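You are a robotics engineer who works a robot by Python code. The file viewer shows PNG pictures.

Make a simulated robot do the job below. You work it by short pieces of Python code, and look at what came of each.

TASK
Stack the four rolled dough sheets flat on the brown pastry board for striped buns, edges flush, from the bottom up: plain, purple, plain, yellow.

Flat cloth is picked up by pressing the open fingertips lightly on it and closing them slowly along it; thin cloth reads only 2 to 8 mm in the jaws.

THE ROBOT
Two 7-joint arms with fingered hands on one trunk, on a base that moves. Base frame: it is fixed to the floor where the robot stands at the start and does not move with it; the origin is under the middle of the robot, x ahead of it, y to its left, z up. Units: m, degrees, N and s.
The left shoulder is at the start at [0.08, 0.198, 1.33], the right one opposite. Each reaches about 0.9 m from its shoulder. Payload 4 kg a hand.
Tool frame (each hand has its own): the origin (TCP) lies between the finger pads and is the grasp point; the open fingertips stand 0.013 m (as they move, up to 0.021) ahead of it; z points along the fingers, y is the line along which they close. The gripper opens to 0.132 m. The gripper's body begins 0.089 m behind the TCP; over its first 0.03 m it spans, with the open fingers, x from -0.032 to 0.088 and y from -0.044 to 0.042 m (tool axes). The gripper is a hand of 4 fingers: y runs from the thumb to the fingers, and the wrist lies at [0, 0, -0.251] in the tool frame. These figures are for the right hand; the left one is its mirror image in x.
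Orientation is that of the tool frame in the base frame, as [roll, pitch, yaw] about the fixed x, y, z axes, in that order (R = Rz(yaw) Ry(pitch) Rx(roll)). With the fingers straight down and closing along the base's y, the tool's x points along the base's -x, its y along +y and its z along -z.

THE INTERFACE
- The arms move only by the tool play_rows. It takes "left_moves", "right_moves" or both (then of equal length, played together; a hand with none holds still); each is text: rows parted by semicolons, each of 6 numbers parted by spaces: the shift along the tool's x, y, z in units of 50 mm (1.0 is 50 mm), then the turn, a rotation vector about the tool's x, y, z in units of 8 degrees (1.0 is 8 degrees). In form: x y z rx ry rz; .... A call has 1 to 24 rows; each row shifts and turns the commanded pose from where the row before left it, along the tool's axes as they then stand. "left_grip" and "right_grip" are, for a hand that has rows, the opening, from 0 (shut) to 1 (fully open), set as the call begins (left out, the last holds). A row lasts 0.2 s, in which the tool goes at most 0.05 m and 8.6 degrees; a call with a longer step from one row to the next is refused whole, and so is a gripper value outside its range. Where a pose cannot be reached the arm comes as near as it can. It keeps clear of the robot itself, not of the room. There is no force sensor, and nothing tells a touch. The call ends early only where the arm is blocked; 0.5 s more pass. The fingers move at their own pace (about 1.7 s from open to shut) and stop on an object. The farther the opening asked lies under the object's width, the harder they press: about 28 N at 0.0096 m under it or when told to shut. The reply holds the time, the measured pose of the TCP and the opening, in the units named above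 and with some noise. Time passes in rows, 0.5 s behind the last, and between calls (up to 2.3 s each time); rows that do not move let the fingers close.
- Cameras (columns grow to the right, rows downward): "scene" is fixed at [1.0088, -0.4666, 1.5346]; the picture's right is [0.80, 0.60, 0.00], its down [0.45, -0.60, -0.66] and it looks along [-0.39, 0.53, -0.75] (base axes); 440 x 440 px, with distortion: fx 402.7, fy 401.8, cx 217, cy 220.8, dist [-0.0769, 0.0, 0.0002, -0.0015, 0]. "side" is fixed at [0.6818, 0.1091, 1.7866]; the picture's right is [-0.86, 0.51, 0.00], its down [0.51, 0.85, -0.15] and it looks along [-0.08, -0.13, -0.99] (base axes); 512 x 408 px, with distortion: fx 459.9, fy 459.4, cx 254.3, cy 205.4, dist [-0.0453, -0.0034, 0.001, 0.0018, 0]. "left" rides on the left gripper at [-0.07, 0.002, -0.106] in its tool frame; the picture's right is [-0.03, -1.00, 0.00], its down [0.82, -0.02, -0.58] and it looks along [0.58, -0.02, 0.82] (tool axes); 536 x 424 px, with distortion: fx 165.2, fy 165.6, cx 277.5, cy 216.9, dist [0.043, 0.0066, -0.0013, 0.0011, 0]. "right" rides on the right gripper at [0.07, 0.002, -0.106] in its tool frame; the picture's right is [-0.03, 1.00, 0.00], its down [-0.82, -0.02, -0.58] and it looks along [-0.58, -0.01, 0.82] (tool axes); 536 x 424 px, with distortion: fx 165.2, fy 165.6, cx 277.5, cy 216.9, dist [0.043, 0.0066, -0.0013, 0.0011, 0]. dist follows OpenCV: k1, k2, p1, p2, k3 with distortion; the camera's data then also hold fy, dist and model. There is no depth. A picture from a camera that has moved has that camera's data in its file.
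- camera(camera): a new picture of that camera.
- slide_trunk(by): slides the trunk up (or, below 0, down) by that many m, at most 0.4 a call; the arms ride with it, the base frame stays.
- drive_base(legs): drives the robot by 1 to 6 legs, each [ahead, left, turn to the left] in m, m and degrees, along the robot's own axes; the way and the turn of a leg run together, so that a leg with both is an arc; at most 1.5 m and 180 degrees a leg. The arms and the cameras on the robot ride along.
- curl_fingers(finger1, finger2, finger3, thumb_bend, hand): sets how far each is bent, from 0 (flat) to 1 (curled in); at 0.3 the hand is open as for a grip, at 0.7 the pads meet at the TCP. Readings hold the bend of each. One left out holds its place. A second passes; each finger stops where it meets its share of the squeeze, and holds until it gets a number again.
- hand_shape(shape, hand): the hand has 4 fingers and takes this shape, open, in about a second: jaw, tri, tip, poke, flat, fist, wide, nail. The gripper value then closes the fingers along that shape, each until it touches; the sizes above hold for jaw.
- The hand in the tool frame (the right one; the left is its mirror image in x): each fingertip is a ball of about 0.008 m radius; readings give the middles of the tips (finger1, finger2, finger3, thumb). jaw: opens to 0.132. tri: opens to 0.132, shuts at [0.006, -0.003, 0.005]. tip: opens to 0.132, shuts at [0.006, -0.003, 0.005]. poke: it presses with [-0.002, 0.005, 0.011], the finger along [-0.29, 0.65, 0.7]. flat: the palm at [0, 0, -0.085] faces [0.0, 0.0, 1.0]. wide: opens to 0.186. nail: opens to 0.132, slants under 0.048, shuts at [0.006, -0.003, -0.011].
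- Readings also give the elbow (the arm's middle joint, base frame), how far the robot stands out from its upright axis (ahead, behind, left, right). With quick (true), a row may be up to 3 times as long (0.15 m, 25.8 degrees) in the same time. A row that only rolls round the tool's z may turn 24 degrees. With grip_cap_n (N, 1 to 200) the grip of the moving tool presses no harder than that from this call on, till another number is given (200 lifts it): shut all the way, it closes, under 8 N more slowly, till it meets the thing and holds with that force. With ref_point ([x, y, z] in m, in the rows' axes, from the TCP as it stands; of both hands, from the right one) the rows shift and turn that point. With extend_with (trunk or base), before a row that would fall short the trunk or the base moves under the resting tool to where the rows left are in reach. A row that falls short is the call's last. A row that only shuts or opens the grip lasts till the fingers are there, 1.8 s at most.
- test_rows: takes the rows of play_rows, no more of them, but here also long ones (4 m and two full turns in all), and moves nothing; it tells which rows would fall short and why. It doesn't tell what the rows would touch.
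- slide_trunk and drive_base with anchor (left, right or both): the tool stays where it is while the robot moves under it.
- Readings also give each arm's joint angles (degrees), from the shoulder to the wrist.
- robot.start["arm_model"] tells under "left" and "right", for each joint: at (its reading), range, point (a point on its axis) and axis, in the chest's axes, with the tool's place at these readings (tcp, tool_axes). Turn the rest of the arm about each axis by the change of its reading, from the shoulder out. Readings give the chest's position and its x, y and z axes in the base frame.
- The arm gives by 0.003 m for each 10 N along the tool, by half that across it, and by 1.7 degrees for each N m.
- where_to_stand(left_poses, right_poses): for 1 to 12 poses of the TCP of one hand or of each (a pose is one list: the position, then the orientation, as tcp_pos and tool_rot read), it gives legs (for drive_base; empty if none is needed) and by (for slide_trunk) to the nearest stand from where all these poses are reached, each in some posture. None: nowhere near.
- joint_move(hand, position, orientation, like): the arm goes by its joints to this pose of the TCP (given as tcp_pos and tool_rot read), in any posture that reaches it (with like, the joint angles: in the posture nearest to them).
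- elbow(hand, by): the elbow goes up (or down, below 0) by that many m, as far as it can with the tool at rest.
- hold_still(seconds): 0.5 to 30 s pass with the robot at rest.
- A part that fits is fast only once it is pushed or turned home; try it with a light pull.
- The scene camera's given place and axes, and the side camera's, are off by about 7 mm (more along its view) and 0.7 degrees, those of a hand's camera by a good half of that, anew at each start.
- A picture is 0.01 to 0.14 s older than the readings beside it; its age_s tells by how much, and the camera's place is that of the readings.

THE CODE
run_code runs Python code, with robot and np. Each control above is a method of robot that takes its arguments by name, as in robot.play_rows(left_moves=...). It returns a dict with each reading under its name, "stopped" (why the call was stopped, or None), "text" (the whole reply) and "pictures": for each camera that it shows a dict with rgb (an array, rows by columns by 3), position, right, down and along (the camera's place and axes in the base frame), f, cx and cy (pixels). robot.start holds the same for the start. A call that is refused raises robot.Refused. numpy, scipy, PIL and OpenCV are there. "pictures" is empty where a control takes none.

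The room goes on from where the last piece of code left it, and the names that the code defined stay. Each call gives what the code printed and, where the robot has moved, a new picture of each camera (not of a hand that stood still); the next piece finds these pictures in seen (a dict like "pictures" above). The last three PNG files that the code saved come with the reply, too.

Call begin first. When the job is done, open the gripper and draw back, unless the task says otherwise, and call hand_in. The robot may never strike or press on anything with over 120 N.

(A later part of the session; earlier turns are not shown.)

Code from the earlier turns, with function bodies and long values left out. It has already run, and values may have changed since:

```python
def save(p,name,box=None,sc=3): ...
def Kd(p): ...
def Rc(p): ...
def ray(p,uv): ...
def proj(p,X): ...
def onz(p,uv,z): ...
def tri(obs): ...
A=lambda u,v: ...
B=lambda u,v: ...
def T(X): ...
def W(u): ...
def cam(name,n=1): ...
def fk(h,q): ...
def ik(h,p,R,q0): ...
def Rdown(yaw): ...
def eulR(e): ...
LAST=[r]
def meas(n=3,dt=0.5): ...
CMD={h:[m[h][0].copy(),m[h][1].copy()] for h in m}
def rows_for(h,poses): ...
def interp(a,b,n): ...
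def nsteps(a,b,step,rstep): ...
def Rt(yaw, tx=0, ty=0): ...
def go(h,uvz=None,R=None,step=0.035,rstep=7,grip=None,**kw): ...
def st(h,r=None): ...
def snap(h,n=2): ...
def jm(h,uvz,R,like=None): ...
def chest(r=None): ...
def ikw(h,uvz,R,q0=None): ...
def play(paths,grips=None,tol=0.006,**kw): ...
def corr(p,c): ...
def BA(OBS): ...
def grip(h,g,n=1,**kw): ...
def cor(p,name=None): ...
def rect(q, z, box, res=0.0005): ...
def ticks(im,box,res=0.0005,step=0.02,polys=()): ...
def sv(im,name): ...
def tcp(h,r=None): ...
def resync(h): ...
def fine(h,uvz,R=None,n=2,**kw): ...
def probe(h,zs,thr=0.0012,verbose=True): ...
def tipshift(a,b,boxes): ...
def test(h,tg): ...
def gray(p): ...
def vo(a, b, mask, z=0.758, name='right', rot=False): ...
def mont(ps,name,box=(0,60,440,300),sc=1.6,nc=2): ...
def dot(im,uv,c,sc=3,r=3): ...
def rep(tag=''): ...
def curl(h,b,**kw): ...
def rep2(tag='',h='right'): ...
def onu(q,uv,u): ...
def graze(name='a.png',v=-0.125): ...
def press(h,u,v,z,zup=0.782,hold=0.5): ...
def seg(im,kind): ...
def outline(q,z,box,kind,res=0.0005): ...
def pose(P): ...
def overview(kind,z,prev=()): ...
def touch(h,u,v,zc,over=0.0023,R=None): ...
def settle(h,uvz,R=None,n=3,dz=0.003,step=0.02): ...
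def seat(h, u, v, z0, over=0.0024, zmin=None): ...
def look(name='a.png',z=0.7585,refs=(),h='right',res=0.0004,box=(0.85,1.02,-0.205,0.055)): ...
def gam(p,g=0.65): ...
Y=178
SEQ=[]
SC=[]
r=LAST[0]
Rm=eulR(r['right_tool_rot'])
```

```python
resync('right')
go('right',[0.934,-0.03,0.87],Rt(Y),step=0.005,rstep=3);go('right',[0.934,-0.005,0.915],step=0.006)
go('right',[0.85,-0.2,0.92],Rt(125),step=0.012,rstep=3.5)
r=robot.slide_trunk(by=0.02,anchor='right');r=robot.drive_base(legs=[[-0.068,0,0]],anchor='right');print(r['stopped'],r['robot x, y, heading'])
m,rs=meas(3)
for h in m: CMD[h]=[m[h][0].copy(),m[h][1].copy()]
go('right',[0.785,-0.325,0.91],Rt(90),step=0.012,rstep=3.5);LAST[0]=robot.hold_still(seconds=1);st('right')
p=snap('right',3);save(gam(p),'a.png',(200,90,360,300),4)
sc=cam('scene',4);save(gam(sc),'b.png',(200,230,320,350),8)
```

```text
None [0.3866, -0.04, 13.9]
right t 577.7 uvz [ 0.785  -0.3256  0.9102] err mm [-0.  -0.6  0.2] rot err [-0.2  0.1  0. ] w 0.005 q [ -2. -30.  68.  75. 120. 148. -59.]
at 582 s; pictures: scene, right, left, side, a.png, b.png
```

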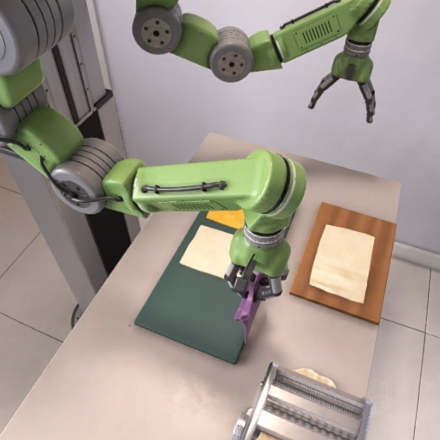

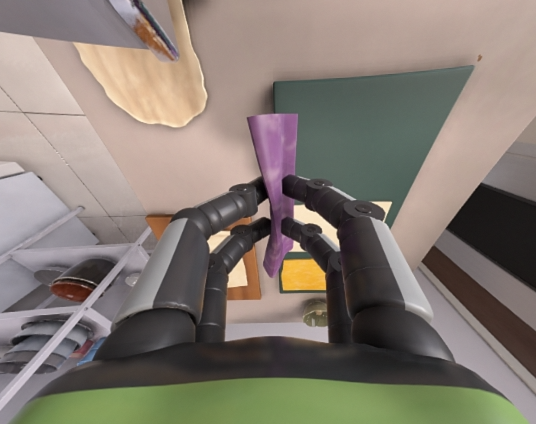

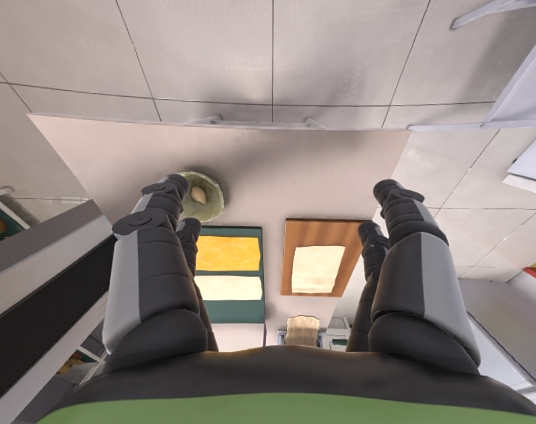

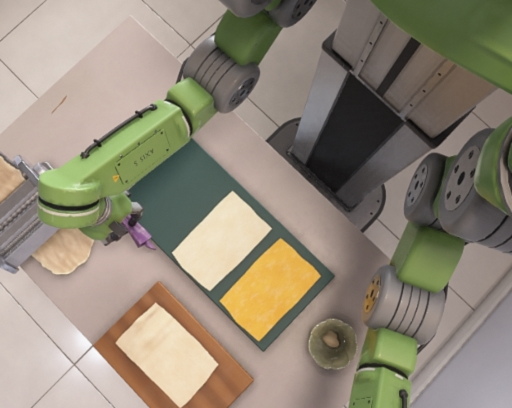

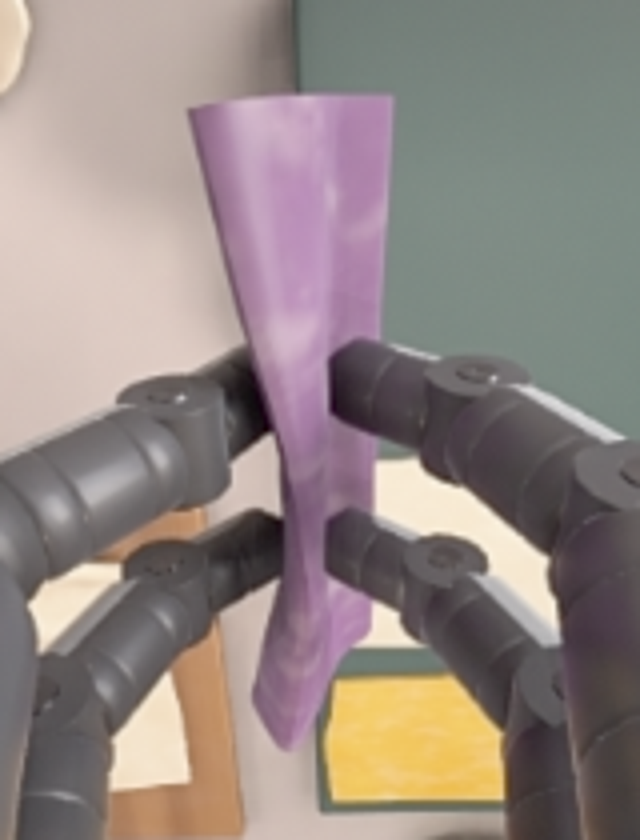

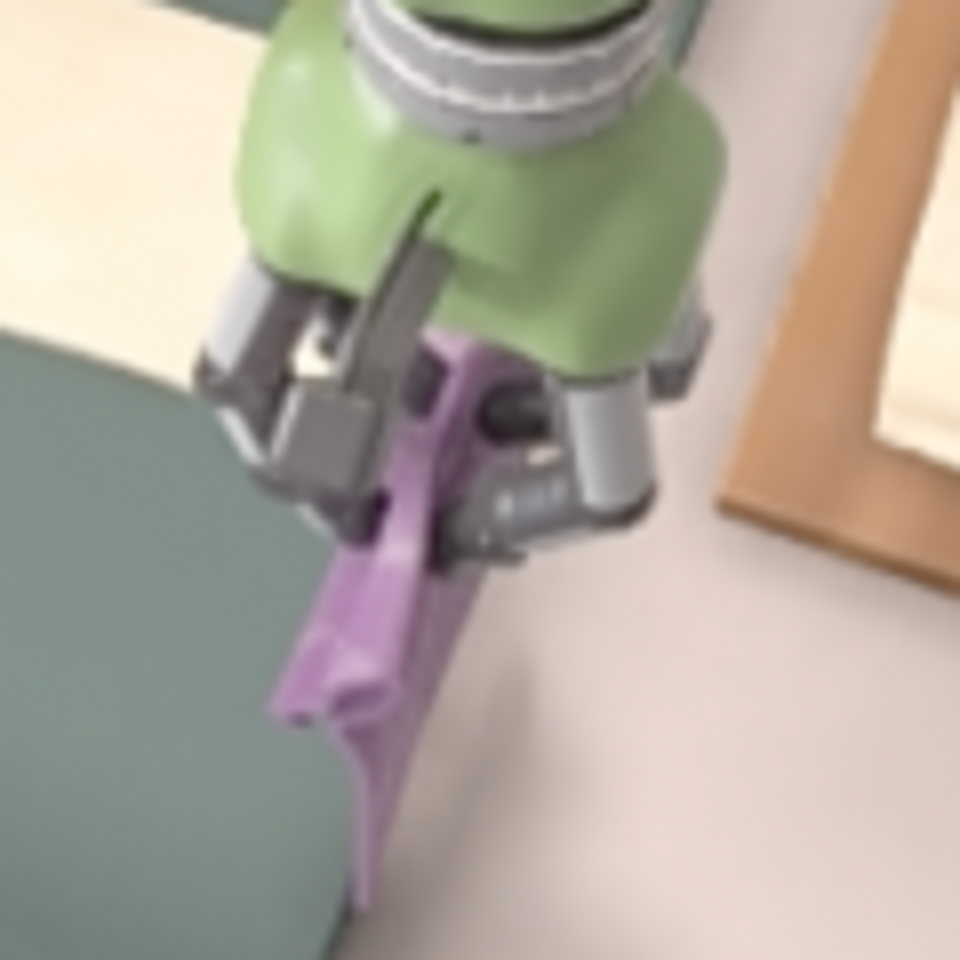

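```python
SEQ=[];SC=[]
go('right',[0.780,-0.326,0.895],step=0.006)
for u,z,t in [(0.770,0.879,0),(0.749,0.867,0),(0.722,0.852,-5),(0.696,0.828,-18),(0.678,0.805,-30),(0.670,0.793,-30),(0.664,0.783,-30),(0.660,0.776,-30)]:
    go('right',[u,-0.326,z],Rt(90,t),step=0.005,rstep=2.5)
    if z<0.81: rep2();SC.append(cam('scene',3))
mont([gam(p) for p in SEQ],'a.png',(40,80,400,300),1.9,2);mont([gam(p) for p in SC],'b.png',(155,275,255,355),6.8,2)
```

```text
593.0 w 0.005 [ 0.6763 -0.3253  0.8045] [0.0054 0.0049 0.0054 0.0056] [ 0.0123  0.0097 -0.0095 -0.0079] [0.68, 0.69, 0.69, 0.69]
 593.8 w 0.005 [ 0.6695 -0.3265  0.7921] [0.0054 0.0049 0.0054 0.0056] [ 0.0123  0.0097 -0.0095 -0.0079] [0.68, 0.69, 0.69, 0.69]
 594.8 w 0.005 [ 0.6631 -0.3244  0.782 ] [0.0054 0.0049 0.0054 0.0056] [ 0.0123  0.0097 -0.0095 -0.0079] [0.68, 0.69, 0.69, 0.69]
 595.7 w 0.0049 [ 0.6586 -0.3251  0.776 ] [0.0059 0.0049 0.0052 0.0056] [ 0.0114  0.0097 -0.0086 -0.0079] [0.68, 0.69, 0.69, 0.69]
at 596 s; pictures: scene, right, side, a.png, b.png
```

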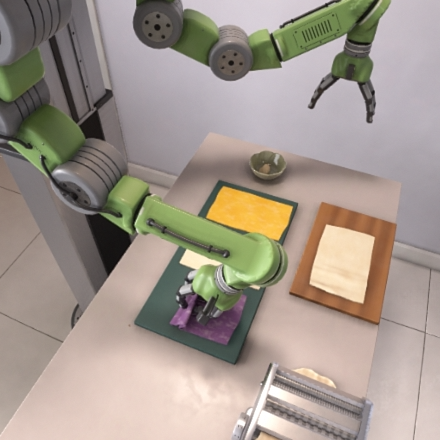

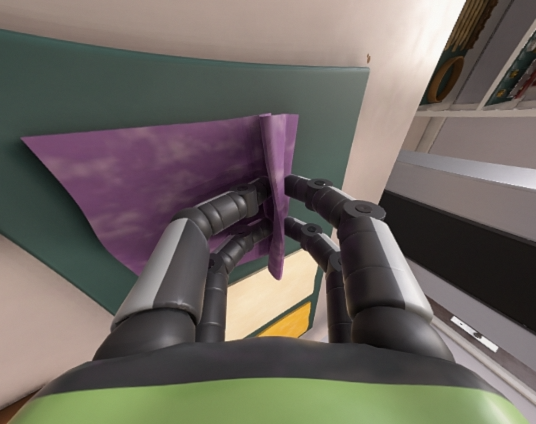

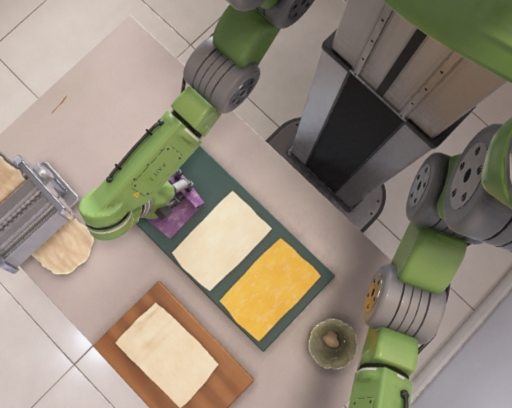

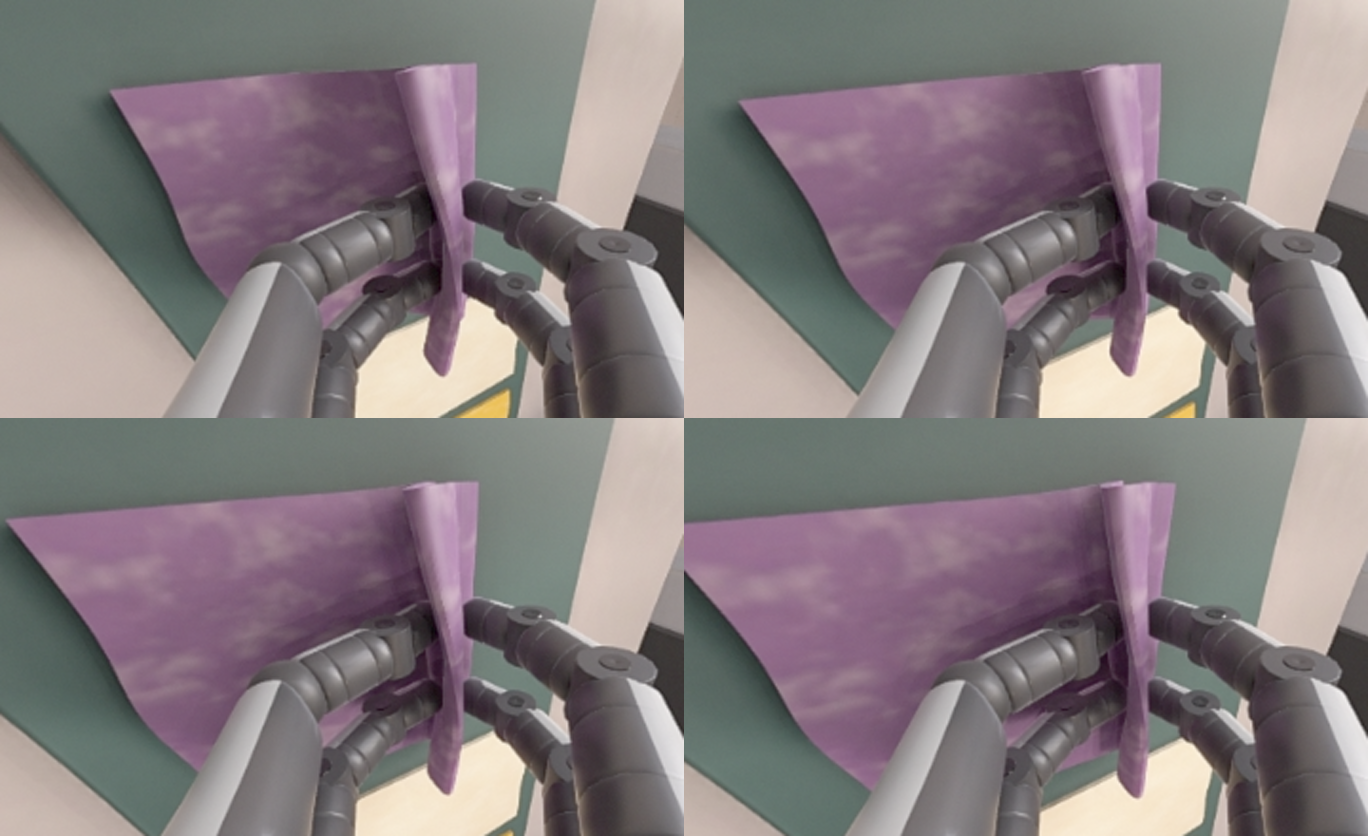

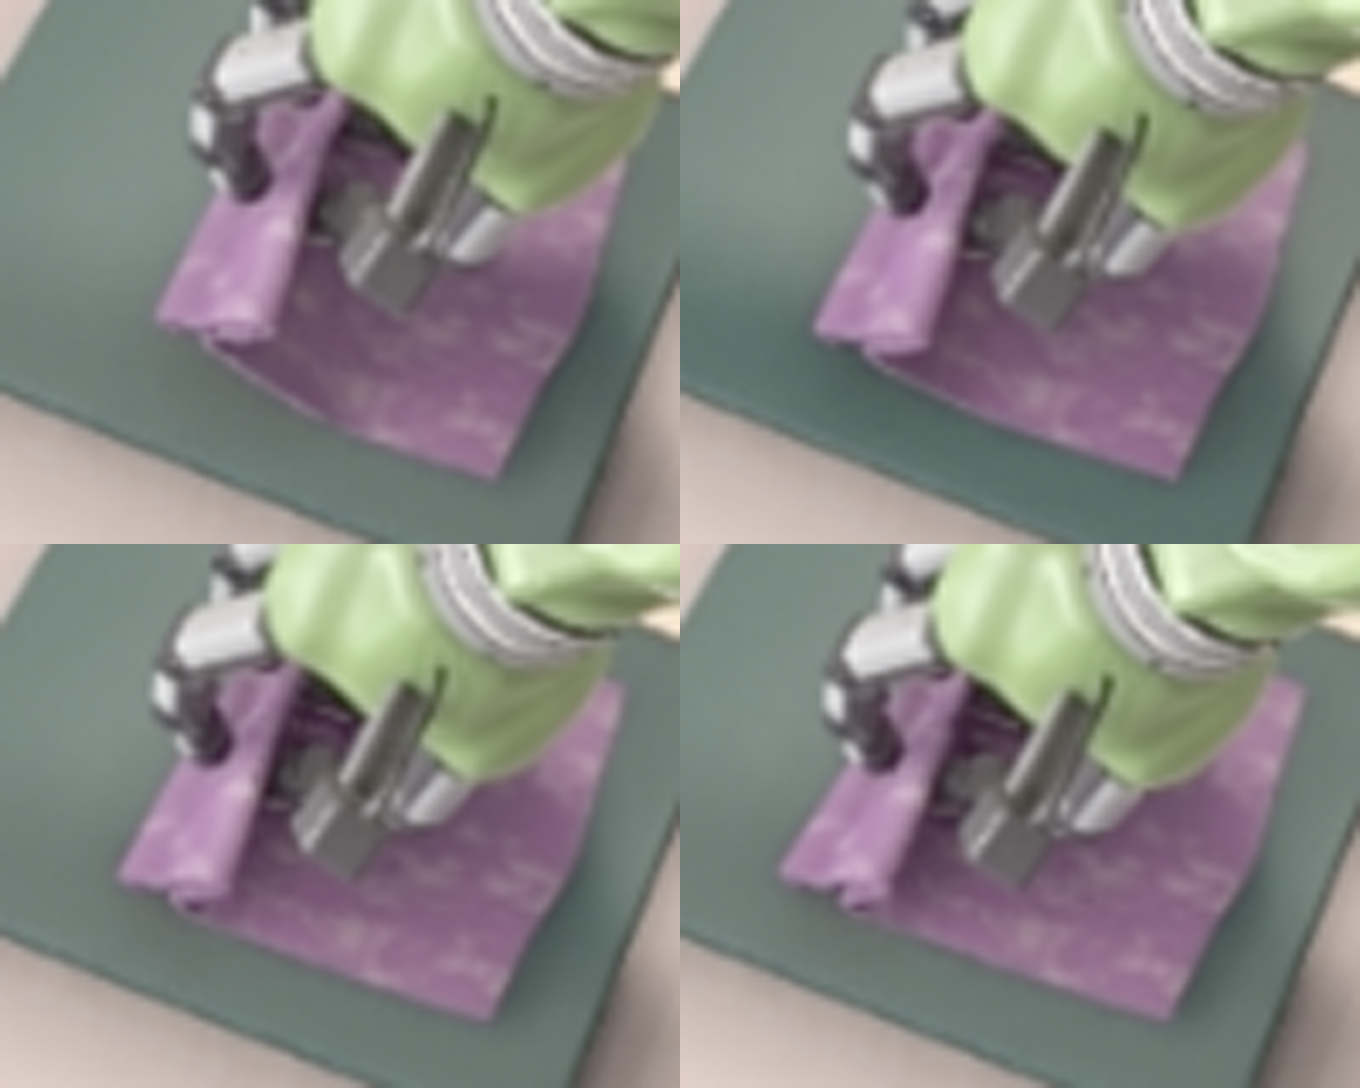

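```python
SEQ=[];SC=[]
for u,z,t in [(0.655,0.7745,-20),(0.651,0.7725,-10),(0.648,0.771,0),(0.648,0.7685,0)]:
    go('right',[u,-0.326,z],Rt(90,t),step=0.003,rstep=2.5);rep2();SC.append(cam('scene',3))
mont([gam(p) for p in SEQ],'a.png',(40,80,400,300),1.9,2);mont([gam(p) for p in SC],'b.png',(155,275,255,355),6.8,2)
```

```text
597.0 w 0.005 [ 0.654  -0.3263  0.7738] [0.0047 0.0049 0.0053 0.0056] [ 0.0105  0.0097 -0.0097 -0.0079] [0.68, 0.69, 0.69, 0.69]
 598.5 w 0.005 [ 0.6501 -0.3252  0.772 ] [0.0047 0.0049 0.0053 0.0056] [ 0.0105  0.0097 -0.0097 -0.0079] [0.68, 0.69, 0.69, 0.69]
 599.6 w 0.005 [ 0.6463 -0.3258  0.7724] [0.0047 0.0051 0.0053 0.0053] [ 0.0105  0.0091 -0.0097 -0.0092] [0.68, 0.69, 0.69, 0.69]
 600.1 w 0.005 [ 0.6484 -0.3265  0.7712] [0.0047 0.0051 0.0053 0.0053] [ 0.0105  0.0091 -0.0097 -0.0092] [0.68, 0.69, 0.69, 0.69]
at 600 s; pictures: scene, right, side, a.png, b.png
```

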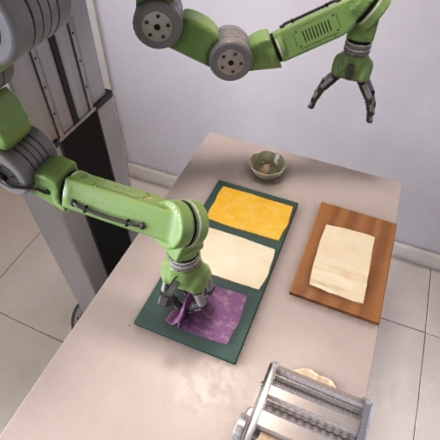

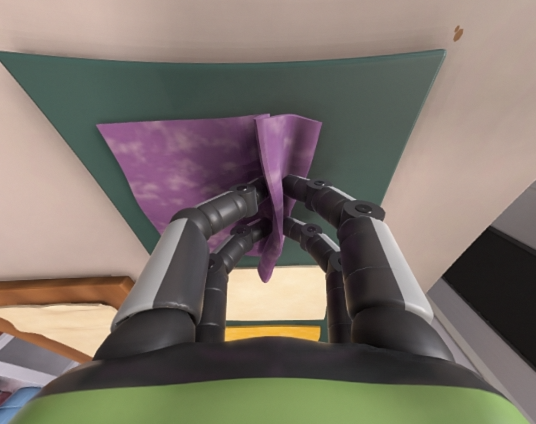

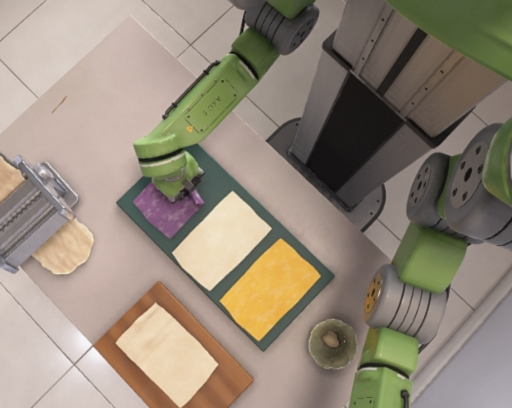

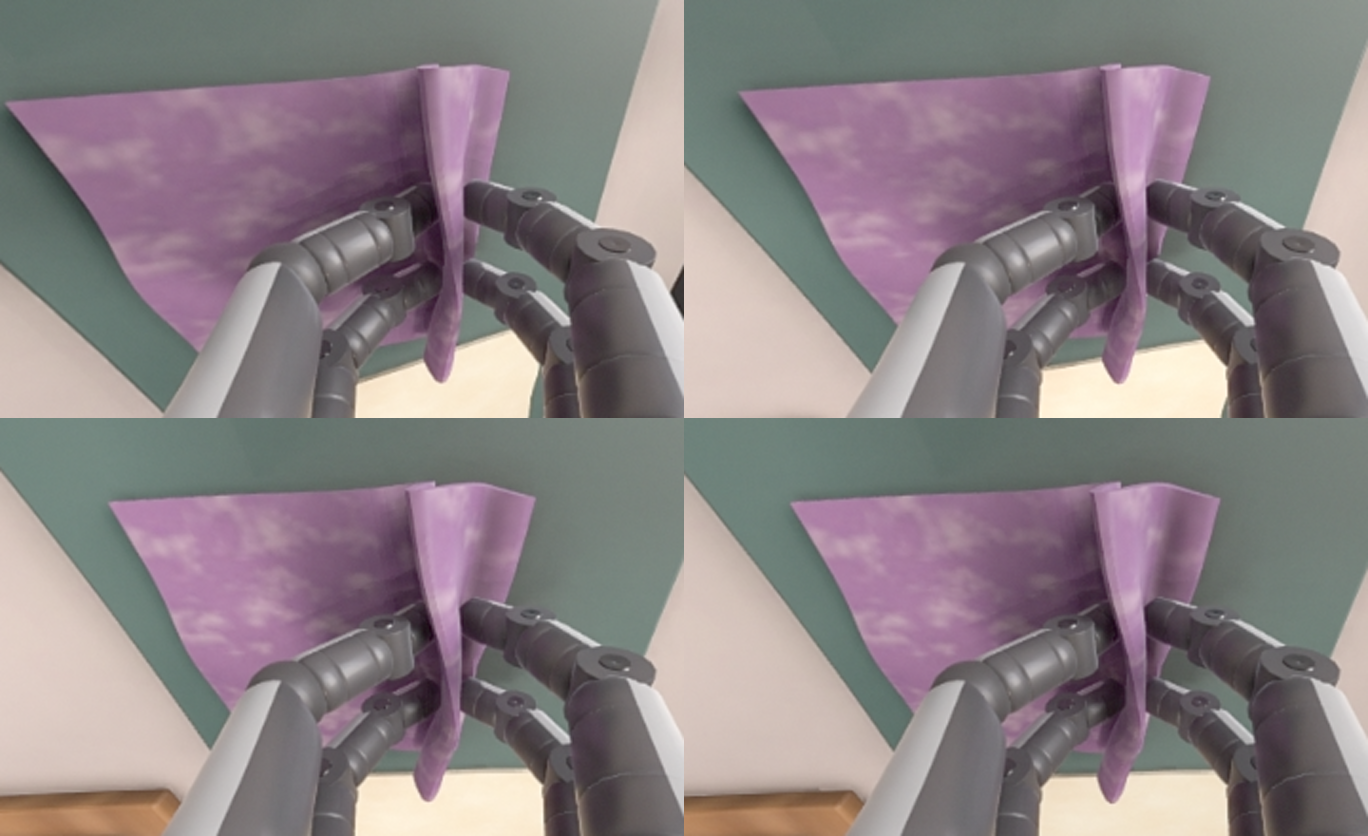

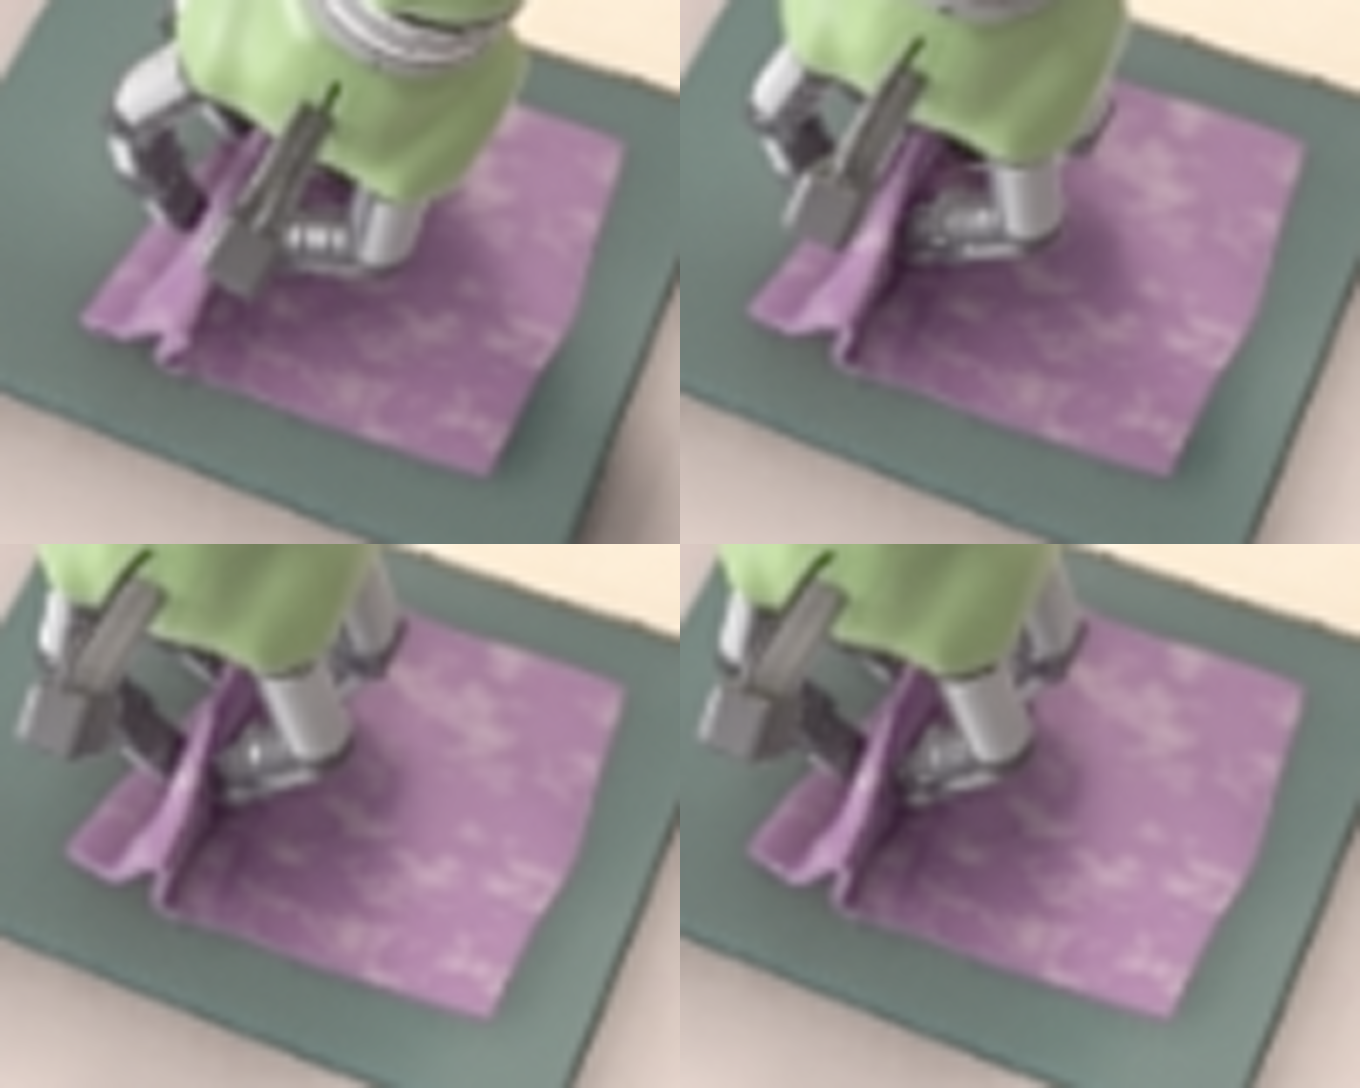

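```python
SEQ=[];SC=[]
go('right',[0.648,-0.326,0.7685],Rt(90,-3),step=0.003,rstep=1.5)
for b in [0.64,0.60,0.56]:
    curl('right',b,finger1=0.66,finger2=0.66);rep2(b);SC.append(cam('scene',3))
go('right',[0.648,-0.326,0.81],Rt(90),step=0.004);rep2();SC.append(cam('scene',3))
mont([gam(p) for p in SEQ],'a.png',(40,80,400,300),1.9,2)
go('right',[0.64,-0.30,0.83],grip=1.0);LAST[0]=robot.hold_still(seconds=1)
p=snap('right',3);save(gam(p),'b.png',(130,60,400,260),4.5)
```

```text
0.64 601.8 w 0.0143 [ 0.6462 -0.3246  0.7693] [0.0044 0.0052 0.0049 0.0049] [ 0.0132  0.0125 -0.0171 -0.016 ] [0.67, 0.67, 0.65, 0.64]
0.6 602.7 w 0.0203 [ 0.6458 -0.3247  0.7695] [0.0044 0.0052 0.0049 0.0054] [ 0.0132  0.0137 -0.0231 -0.0222] [0.67, 0.67, 0.61, 0.61]
0.56 603.6 w 0.0277 [ 0.6458 -0.3247  0.7696] [0.0044 0.0052 0.0047 0.0045] [ 0.0132  0.0137 -0.0289 -0.029 ] [0.67, 0.67, 0.57, 0.57]
 606.4 w 0.0305 [ 0.6472 -0.3268  0.8108] [0.0045 0.0052 0.0051 0.0049] [ 0.0142  0.0137 -0.0309 -0.0301] [0.66, 0.66, 0.56, 0.56]
at 610 s; pictures: scene, right, side, a.png, b.png
```

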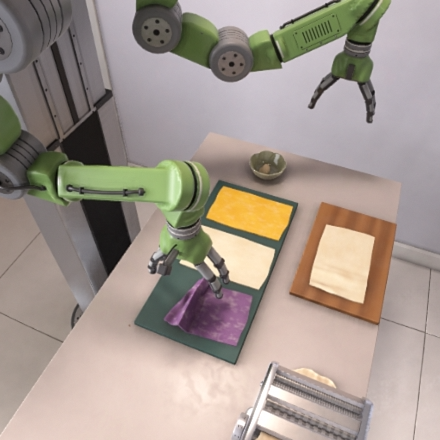

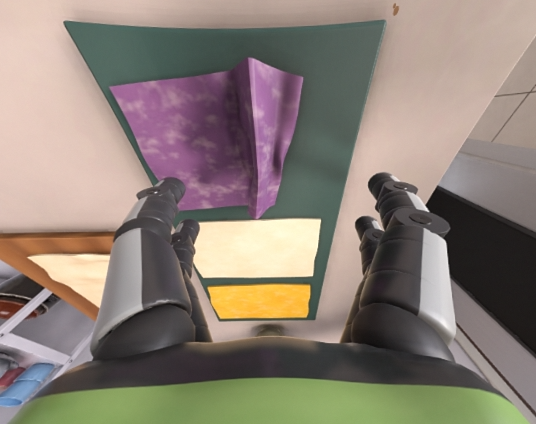

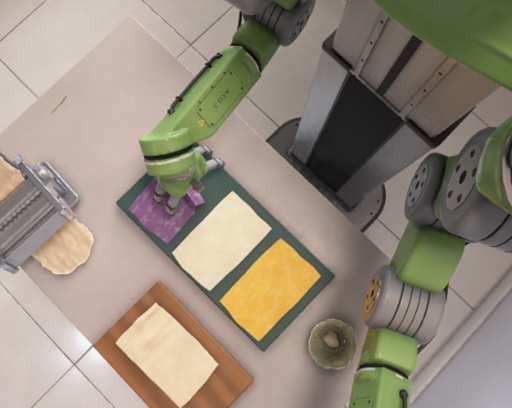

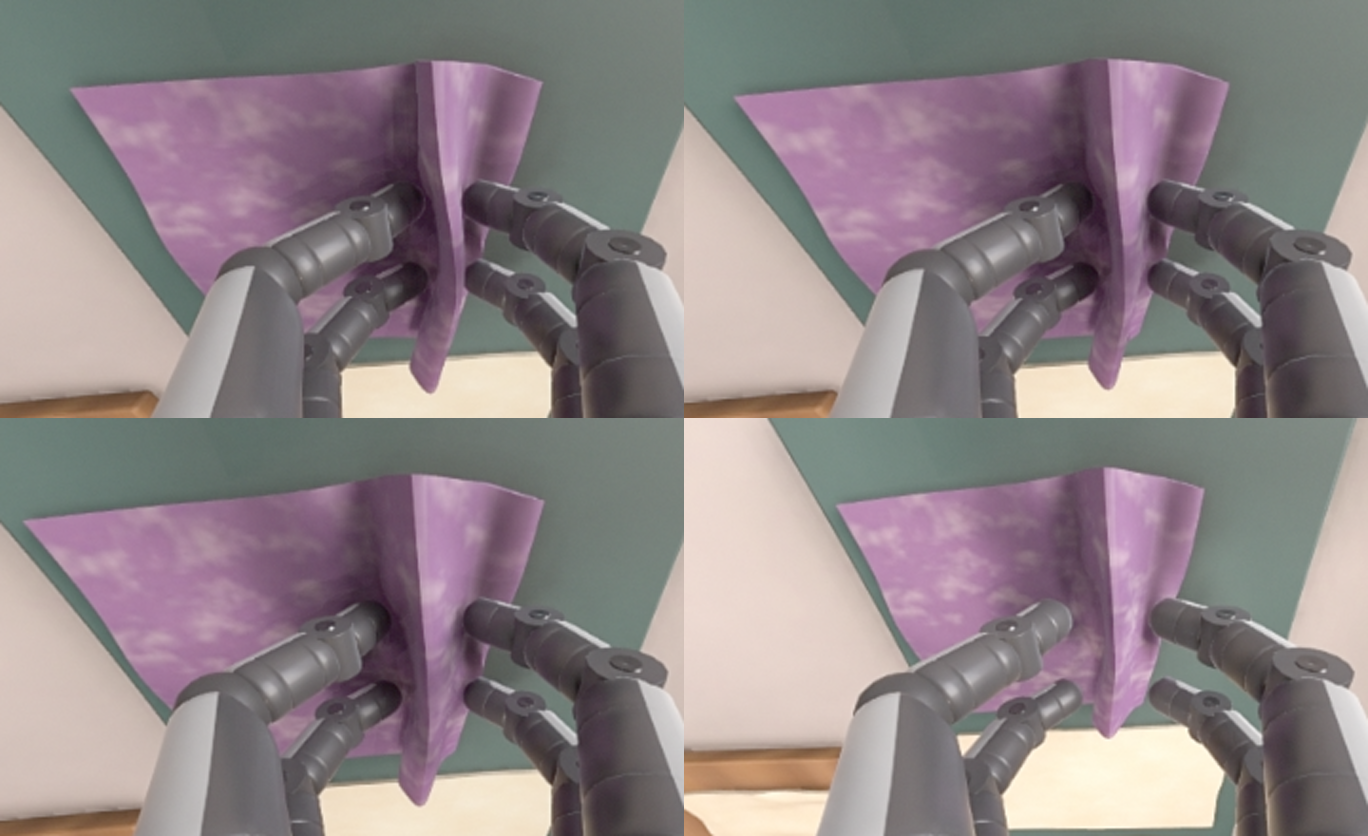

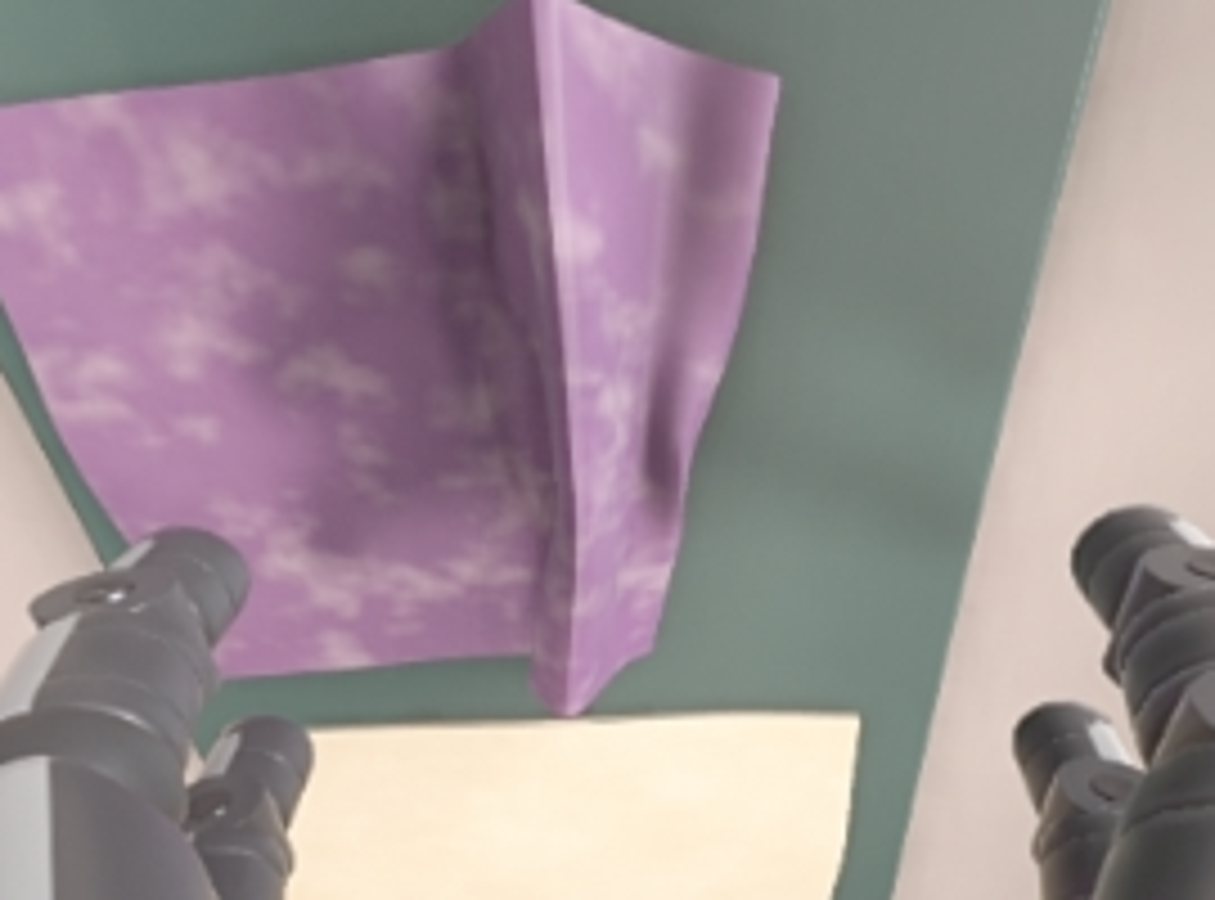

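```python
Rl=Rt(-90,0,-45)
test('right',[([0.68,-0.28,0.90],Rt(90)),([0.68,-0.28,0.90],Rt(0)),([0.66,-0.28,0.88],Rt(-90)),([0.65,-0.30,0.86],Rl),([0.65,-0.30,0.83],Rl)])
```

```text
every row is in reach
right fingertips at the last pose, as now bent (base frame): [[0.773, -0.1, 0.813], [0.779, -0.125, 0.839], [0.636, -0.162, 0.839], [0.629, -0.137, 0.813]]
at 610 s; pictures: scene, side
```

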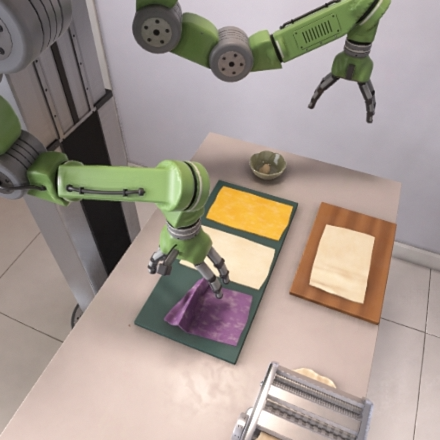

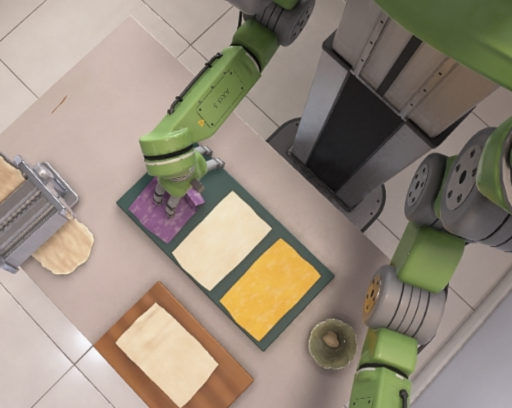

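```python
go('right',[0.68,-0.28,0.90],Rt(90));go('right',[0.68,-0.28,0.90],Rt(0));go('right',[0.66,-0.28,0.88],Rt(-90));go('right',[0.65,-0.30,0.86],Rl);resync('right');go('right',[0.645,-0.30,0.83],step=0.01);st('right')
PL=snap('right',4);pp=gam(PL);pp['rgb']=pp['rgb'][::-1,::-1];save(pp,'a.png',(90,190,400,370),4.2)
sd=cam('side',4);sc=cam('scene',4);save(gam(sc),'b.png',(145,260,265,360),8)
```

```text
right t 620.2 uvz [ 0.6451 -0.3012  0.8307] err mm [ 0.1 -1.2  0.7] rot err [-0.1 -0.3 -0.3] w 0.1305 q [-47. -31.  46.  71.  76. 160. 149.]
at 621 s; pictures: scene, right, side, a.png, b.png
```

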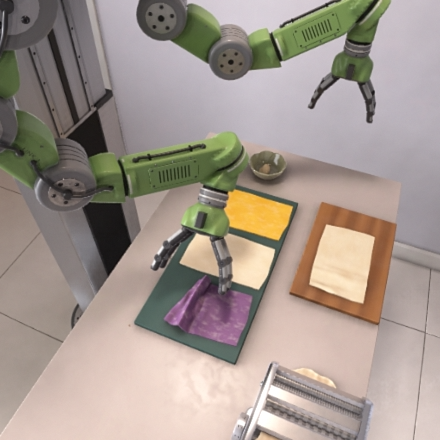

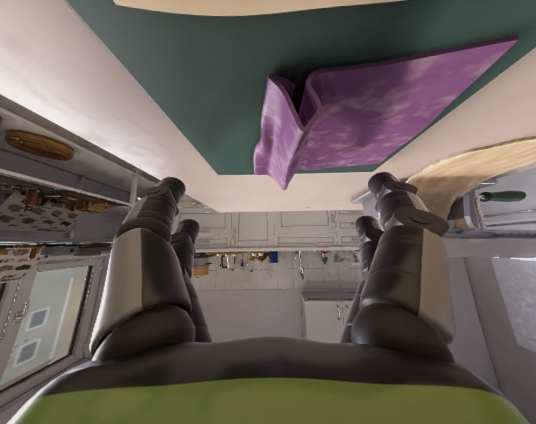

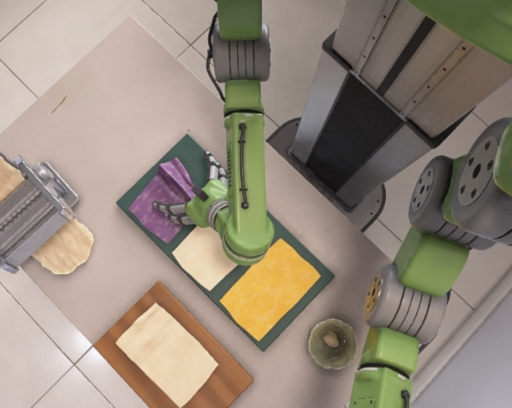

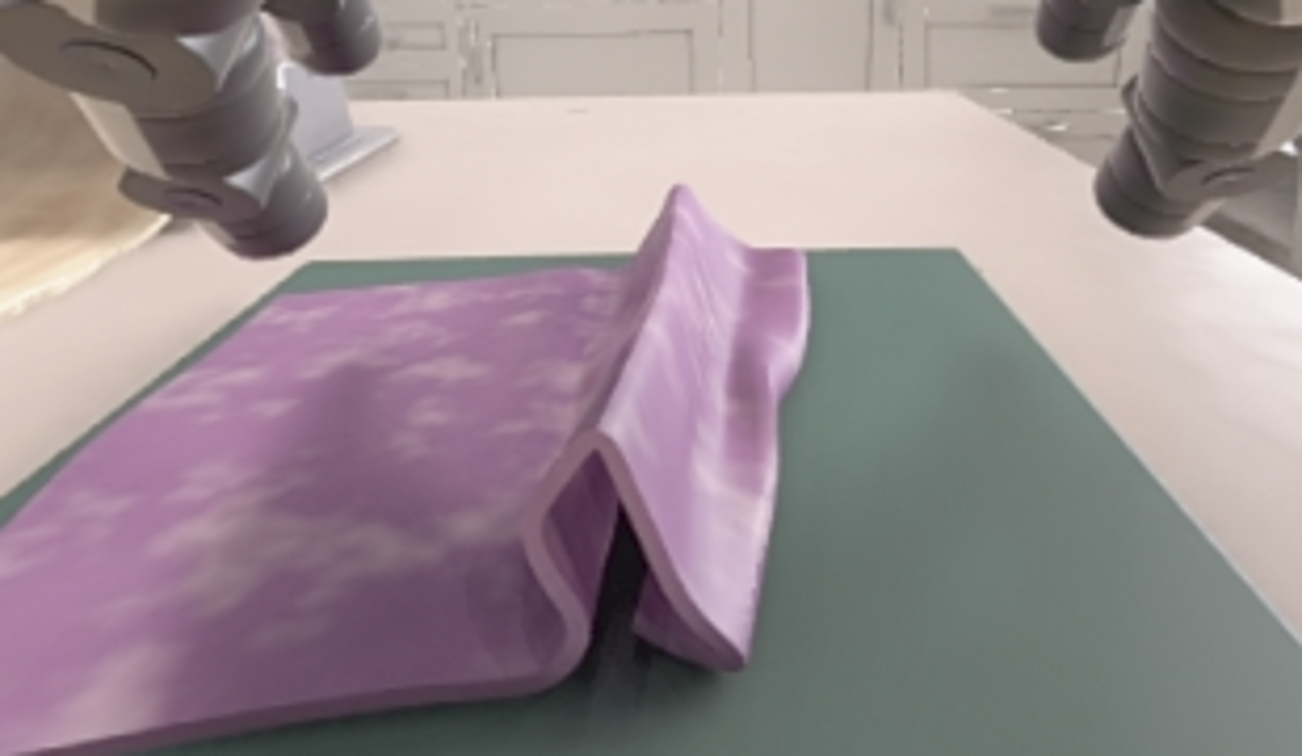

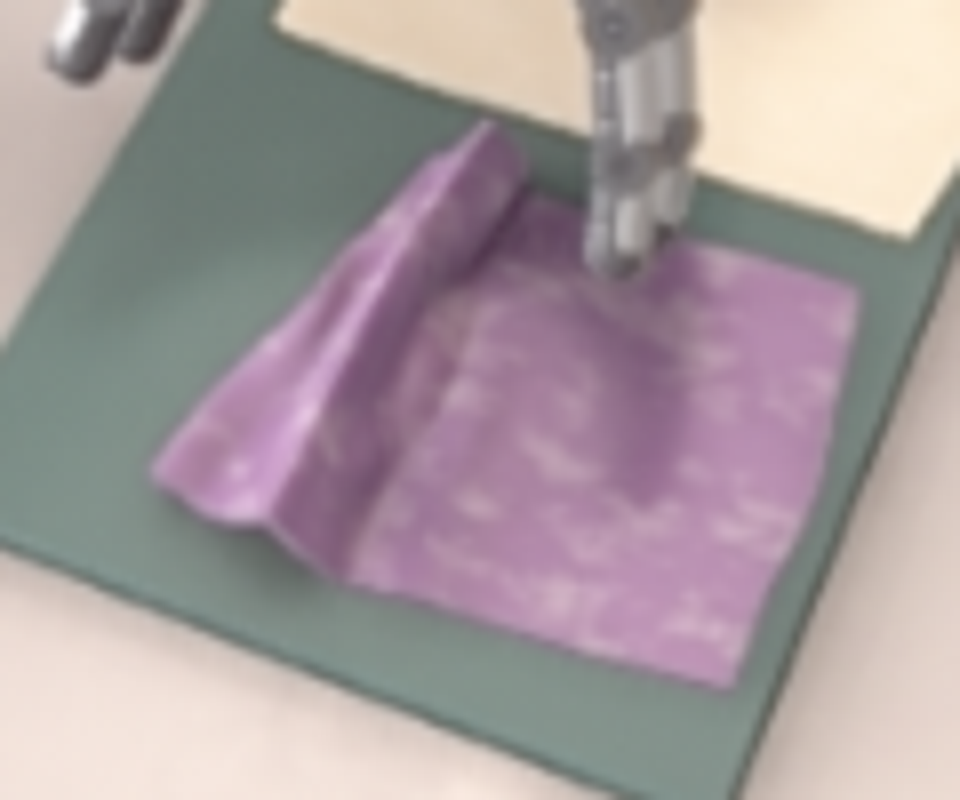

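```python
go('right',[0.66,-0.28,0.88],Rt(-90));go('right',[0.68,-0.28,0.89],Rt(0));go('right',[0.66,-0.27,0.87],Rt(90));go('right',[0.65,-0.26,0.835],step=0.015)
boxP=(0.52,0.80,-0.42,-0.24)
def lookT(name='a.png',z=0.757,box=None,polys=(),res=0.0004):
    box=box or boxP
    p=snap('right',2);sd=cam('side',3);sc=cam('scene',3)
    sv(np.hstack([ticks(rect(gam(q,0.8),z,box,res),box,res,polys=polys) for q in (cor(p),cor(sd,'side'),cor(sc,'scene'))]),name);return p,sd,sc
LT=lookT()
```

```text
at 632 s; pictures: scene, right, side, a.png
```

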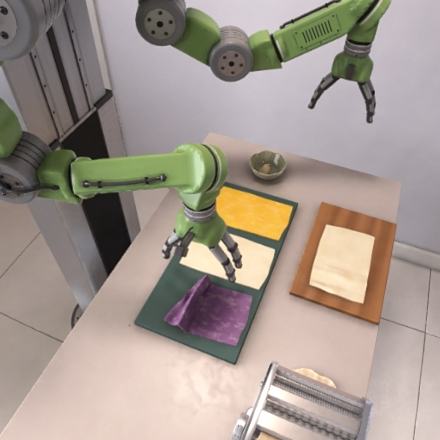

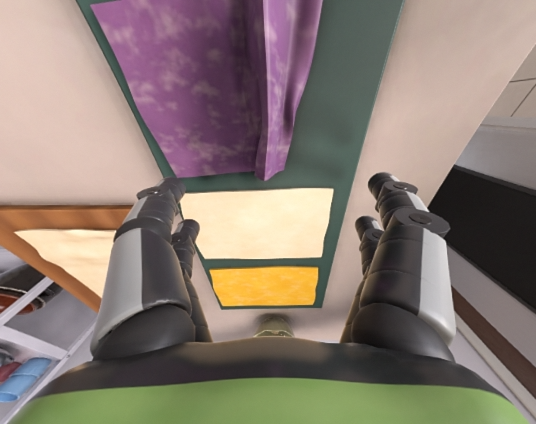

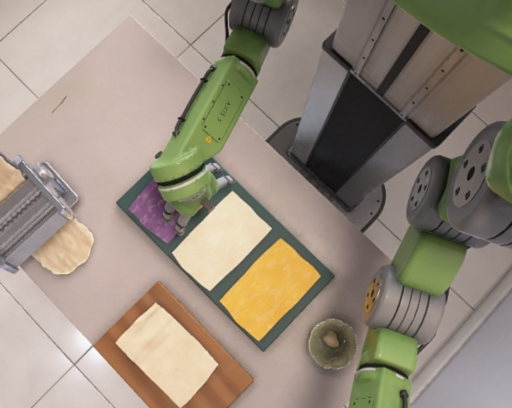

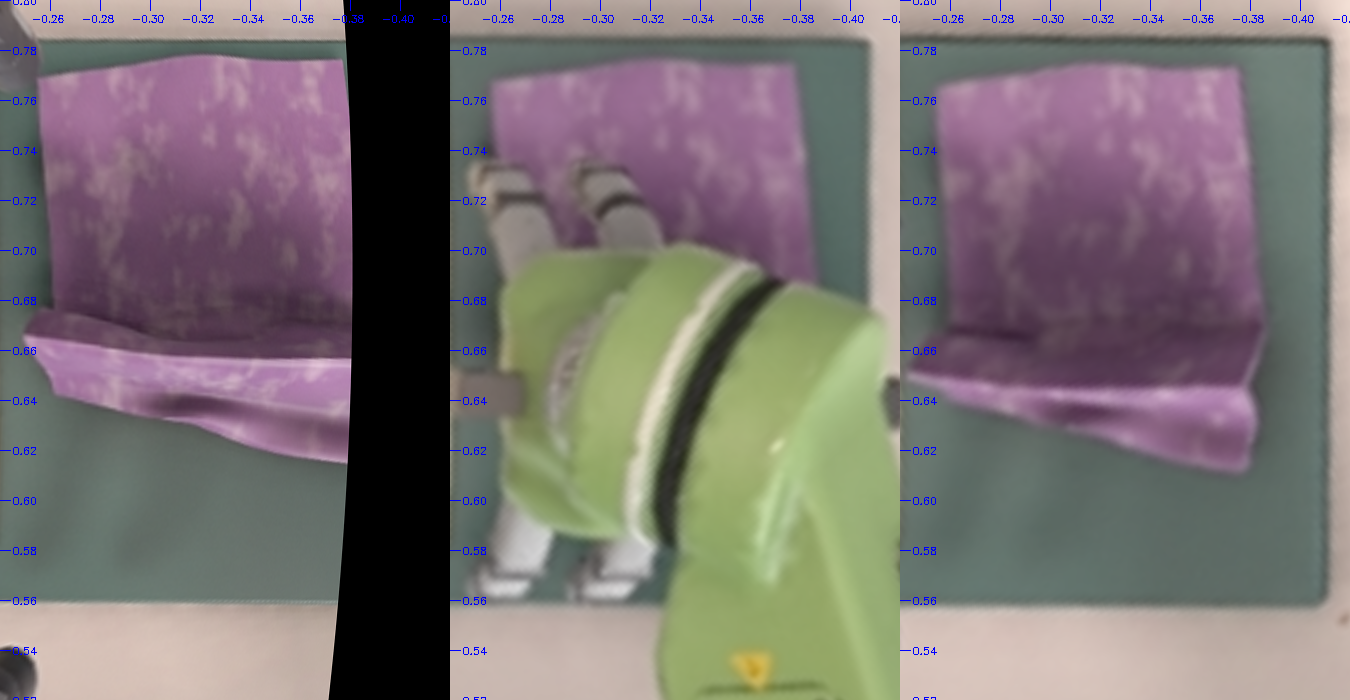

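```python
by=lambda y:0.3+(0.074-abs(y))/0.165
go('right',[0.66,-0.338,0.83],Rt(91,0,-0.2))
curl('right',by(0.031),finger1=by(0.033),finger2=by(0.027));curl('right',by(0.031),finger1=by(0.033),finger2=by(0.027))
print(settle('right',[0.66,-0.338,0.803]));SEQ=[];rep2()
for z in [0.785,0.775]:
    go('right',[0.66,-0.338,z],step=0.003);rep2()
seat('right',0.66,-0.338,0.770,over=0.0025);rep2()
mont([gam(p) for p in SEQ],'a.png',(60,80,420,300),1.9,2)
```

```text
[ 0.46 -0.31  1.53 -0.2  -0.1   0.07]
 637.5 w 0.0507 [ 0.6595 -0.3381  0.8021] [0.0058 0.0056 0.0042 0.0047] [ 0.035   0.0273 -0.0306 -0.031 ] [0.54, 0.58, 0.56, 0.56]
 639.1 w 0.0507 [ 0.6611 -0.3375  0.7862] [0.0058 0.0056 0.0042 0.0047] [ 0.035   0.0273 -0.0306 -0.031 ] [0.54, 0.58, 0.56, 0.56]
 640.2 w 0.0507 [ 0.6608 -0.3368  0.7763] [0.0058 0.0056 0.0042 0.0047] [ 0.035   0.0273 -0.0306 -0.031 ] [0.54, 0.58, 0.56, 0.56]
  cmd 0.7700 meas 0.7713
  cmd 0.7690 meas 0.7704
  cmd 0.7680 meas 0.7704
 643.4 w 0.0508 [ 0.6605 -0.3381  0.7704] [0.0054 0.0046 0.0042 0.0047] [ 0.0361  0.0285 -0.0306 -0.031 ] [0.54, 0.58, 0.56, 0.56]
at 643 s; pictures: scene, right, side, a.png
```

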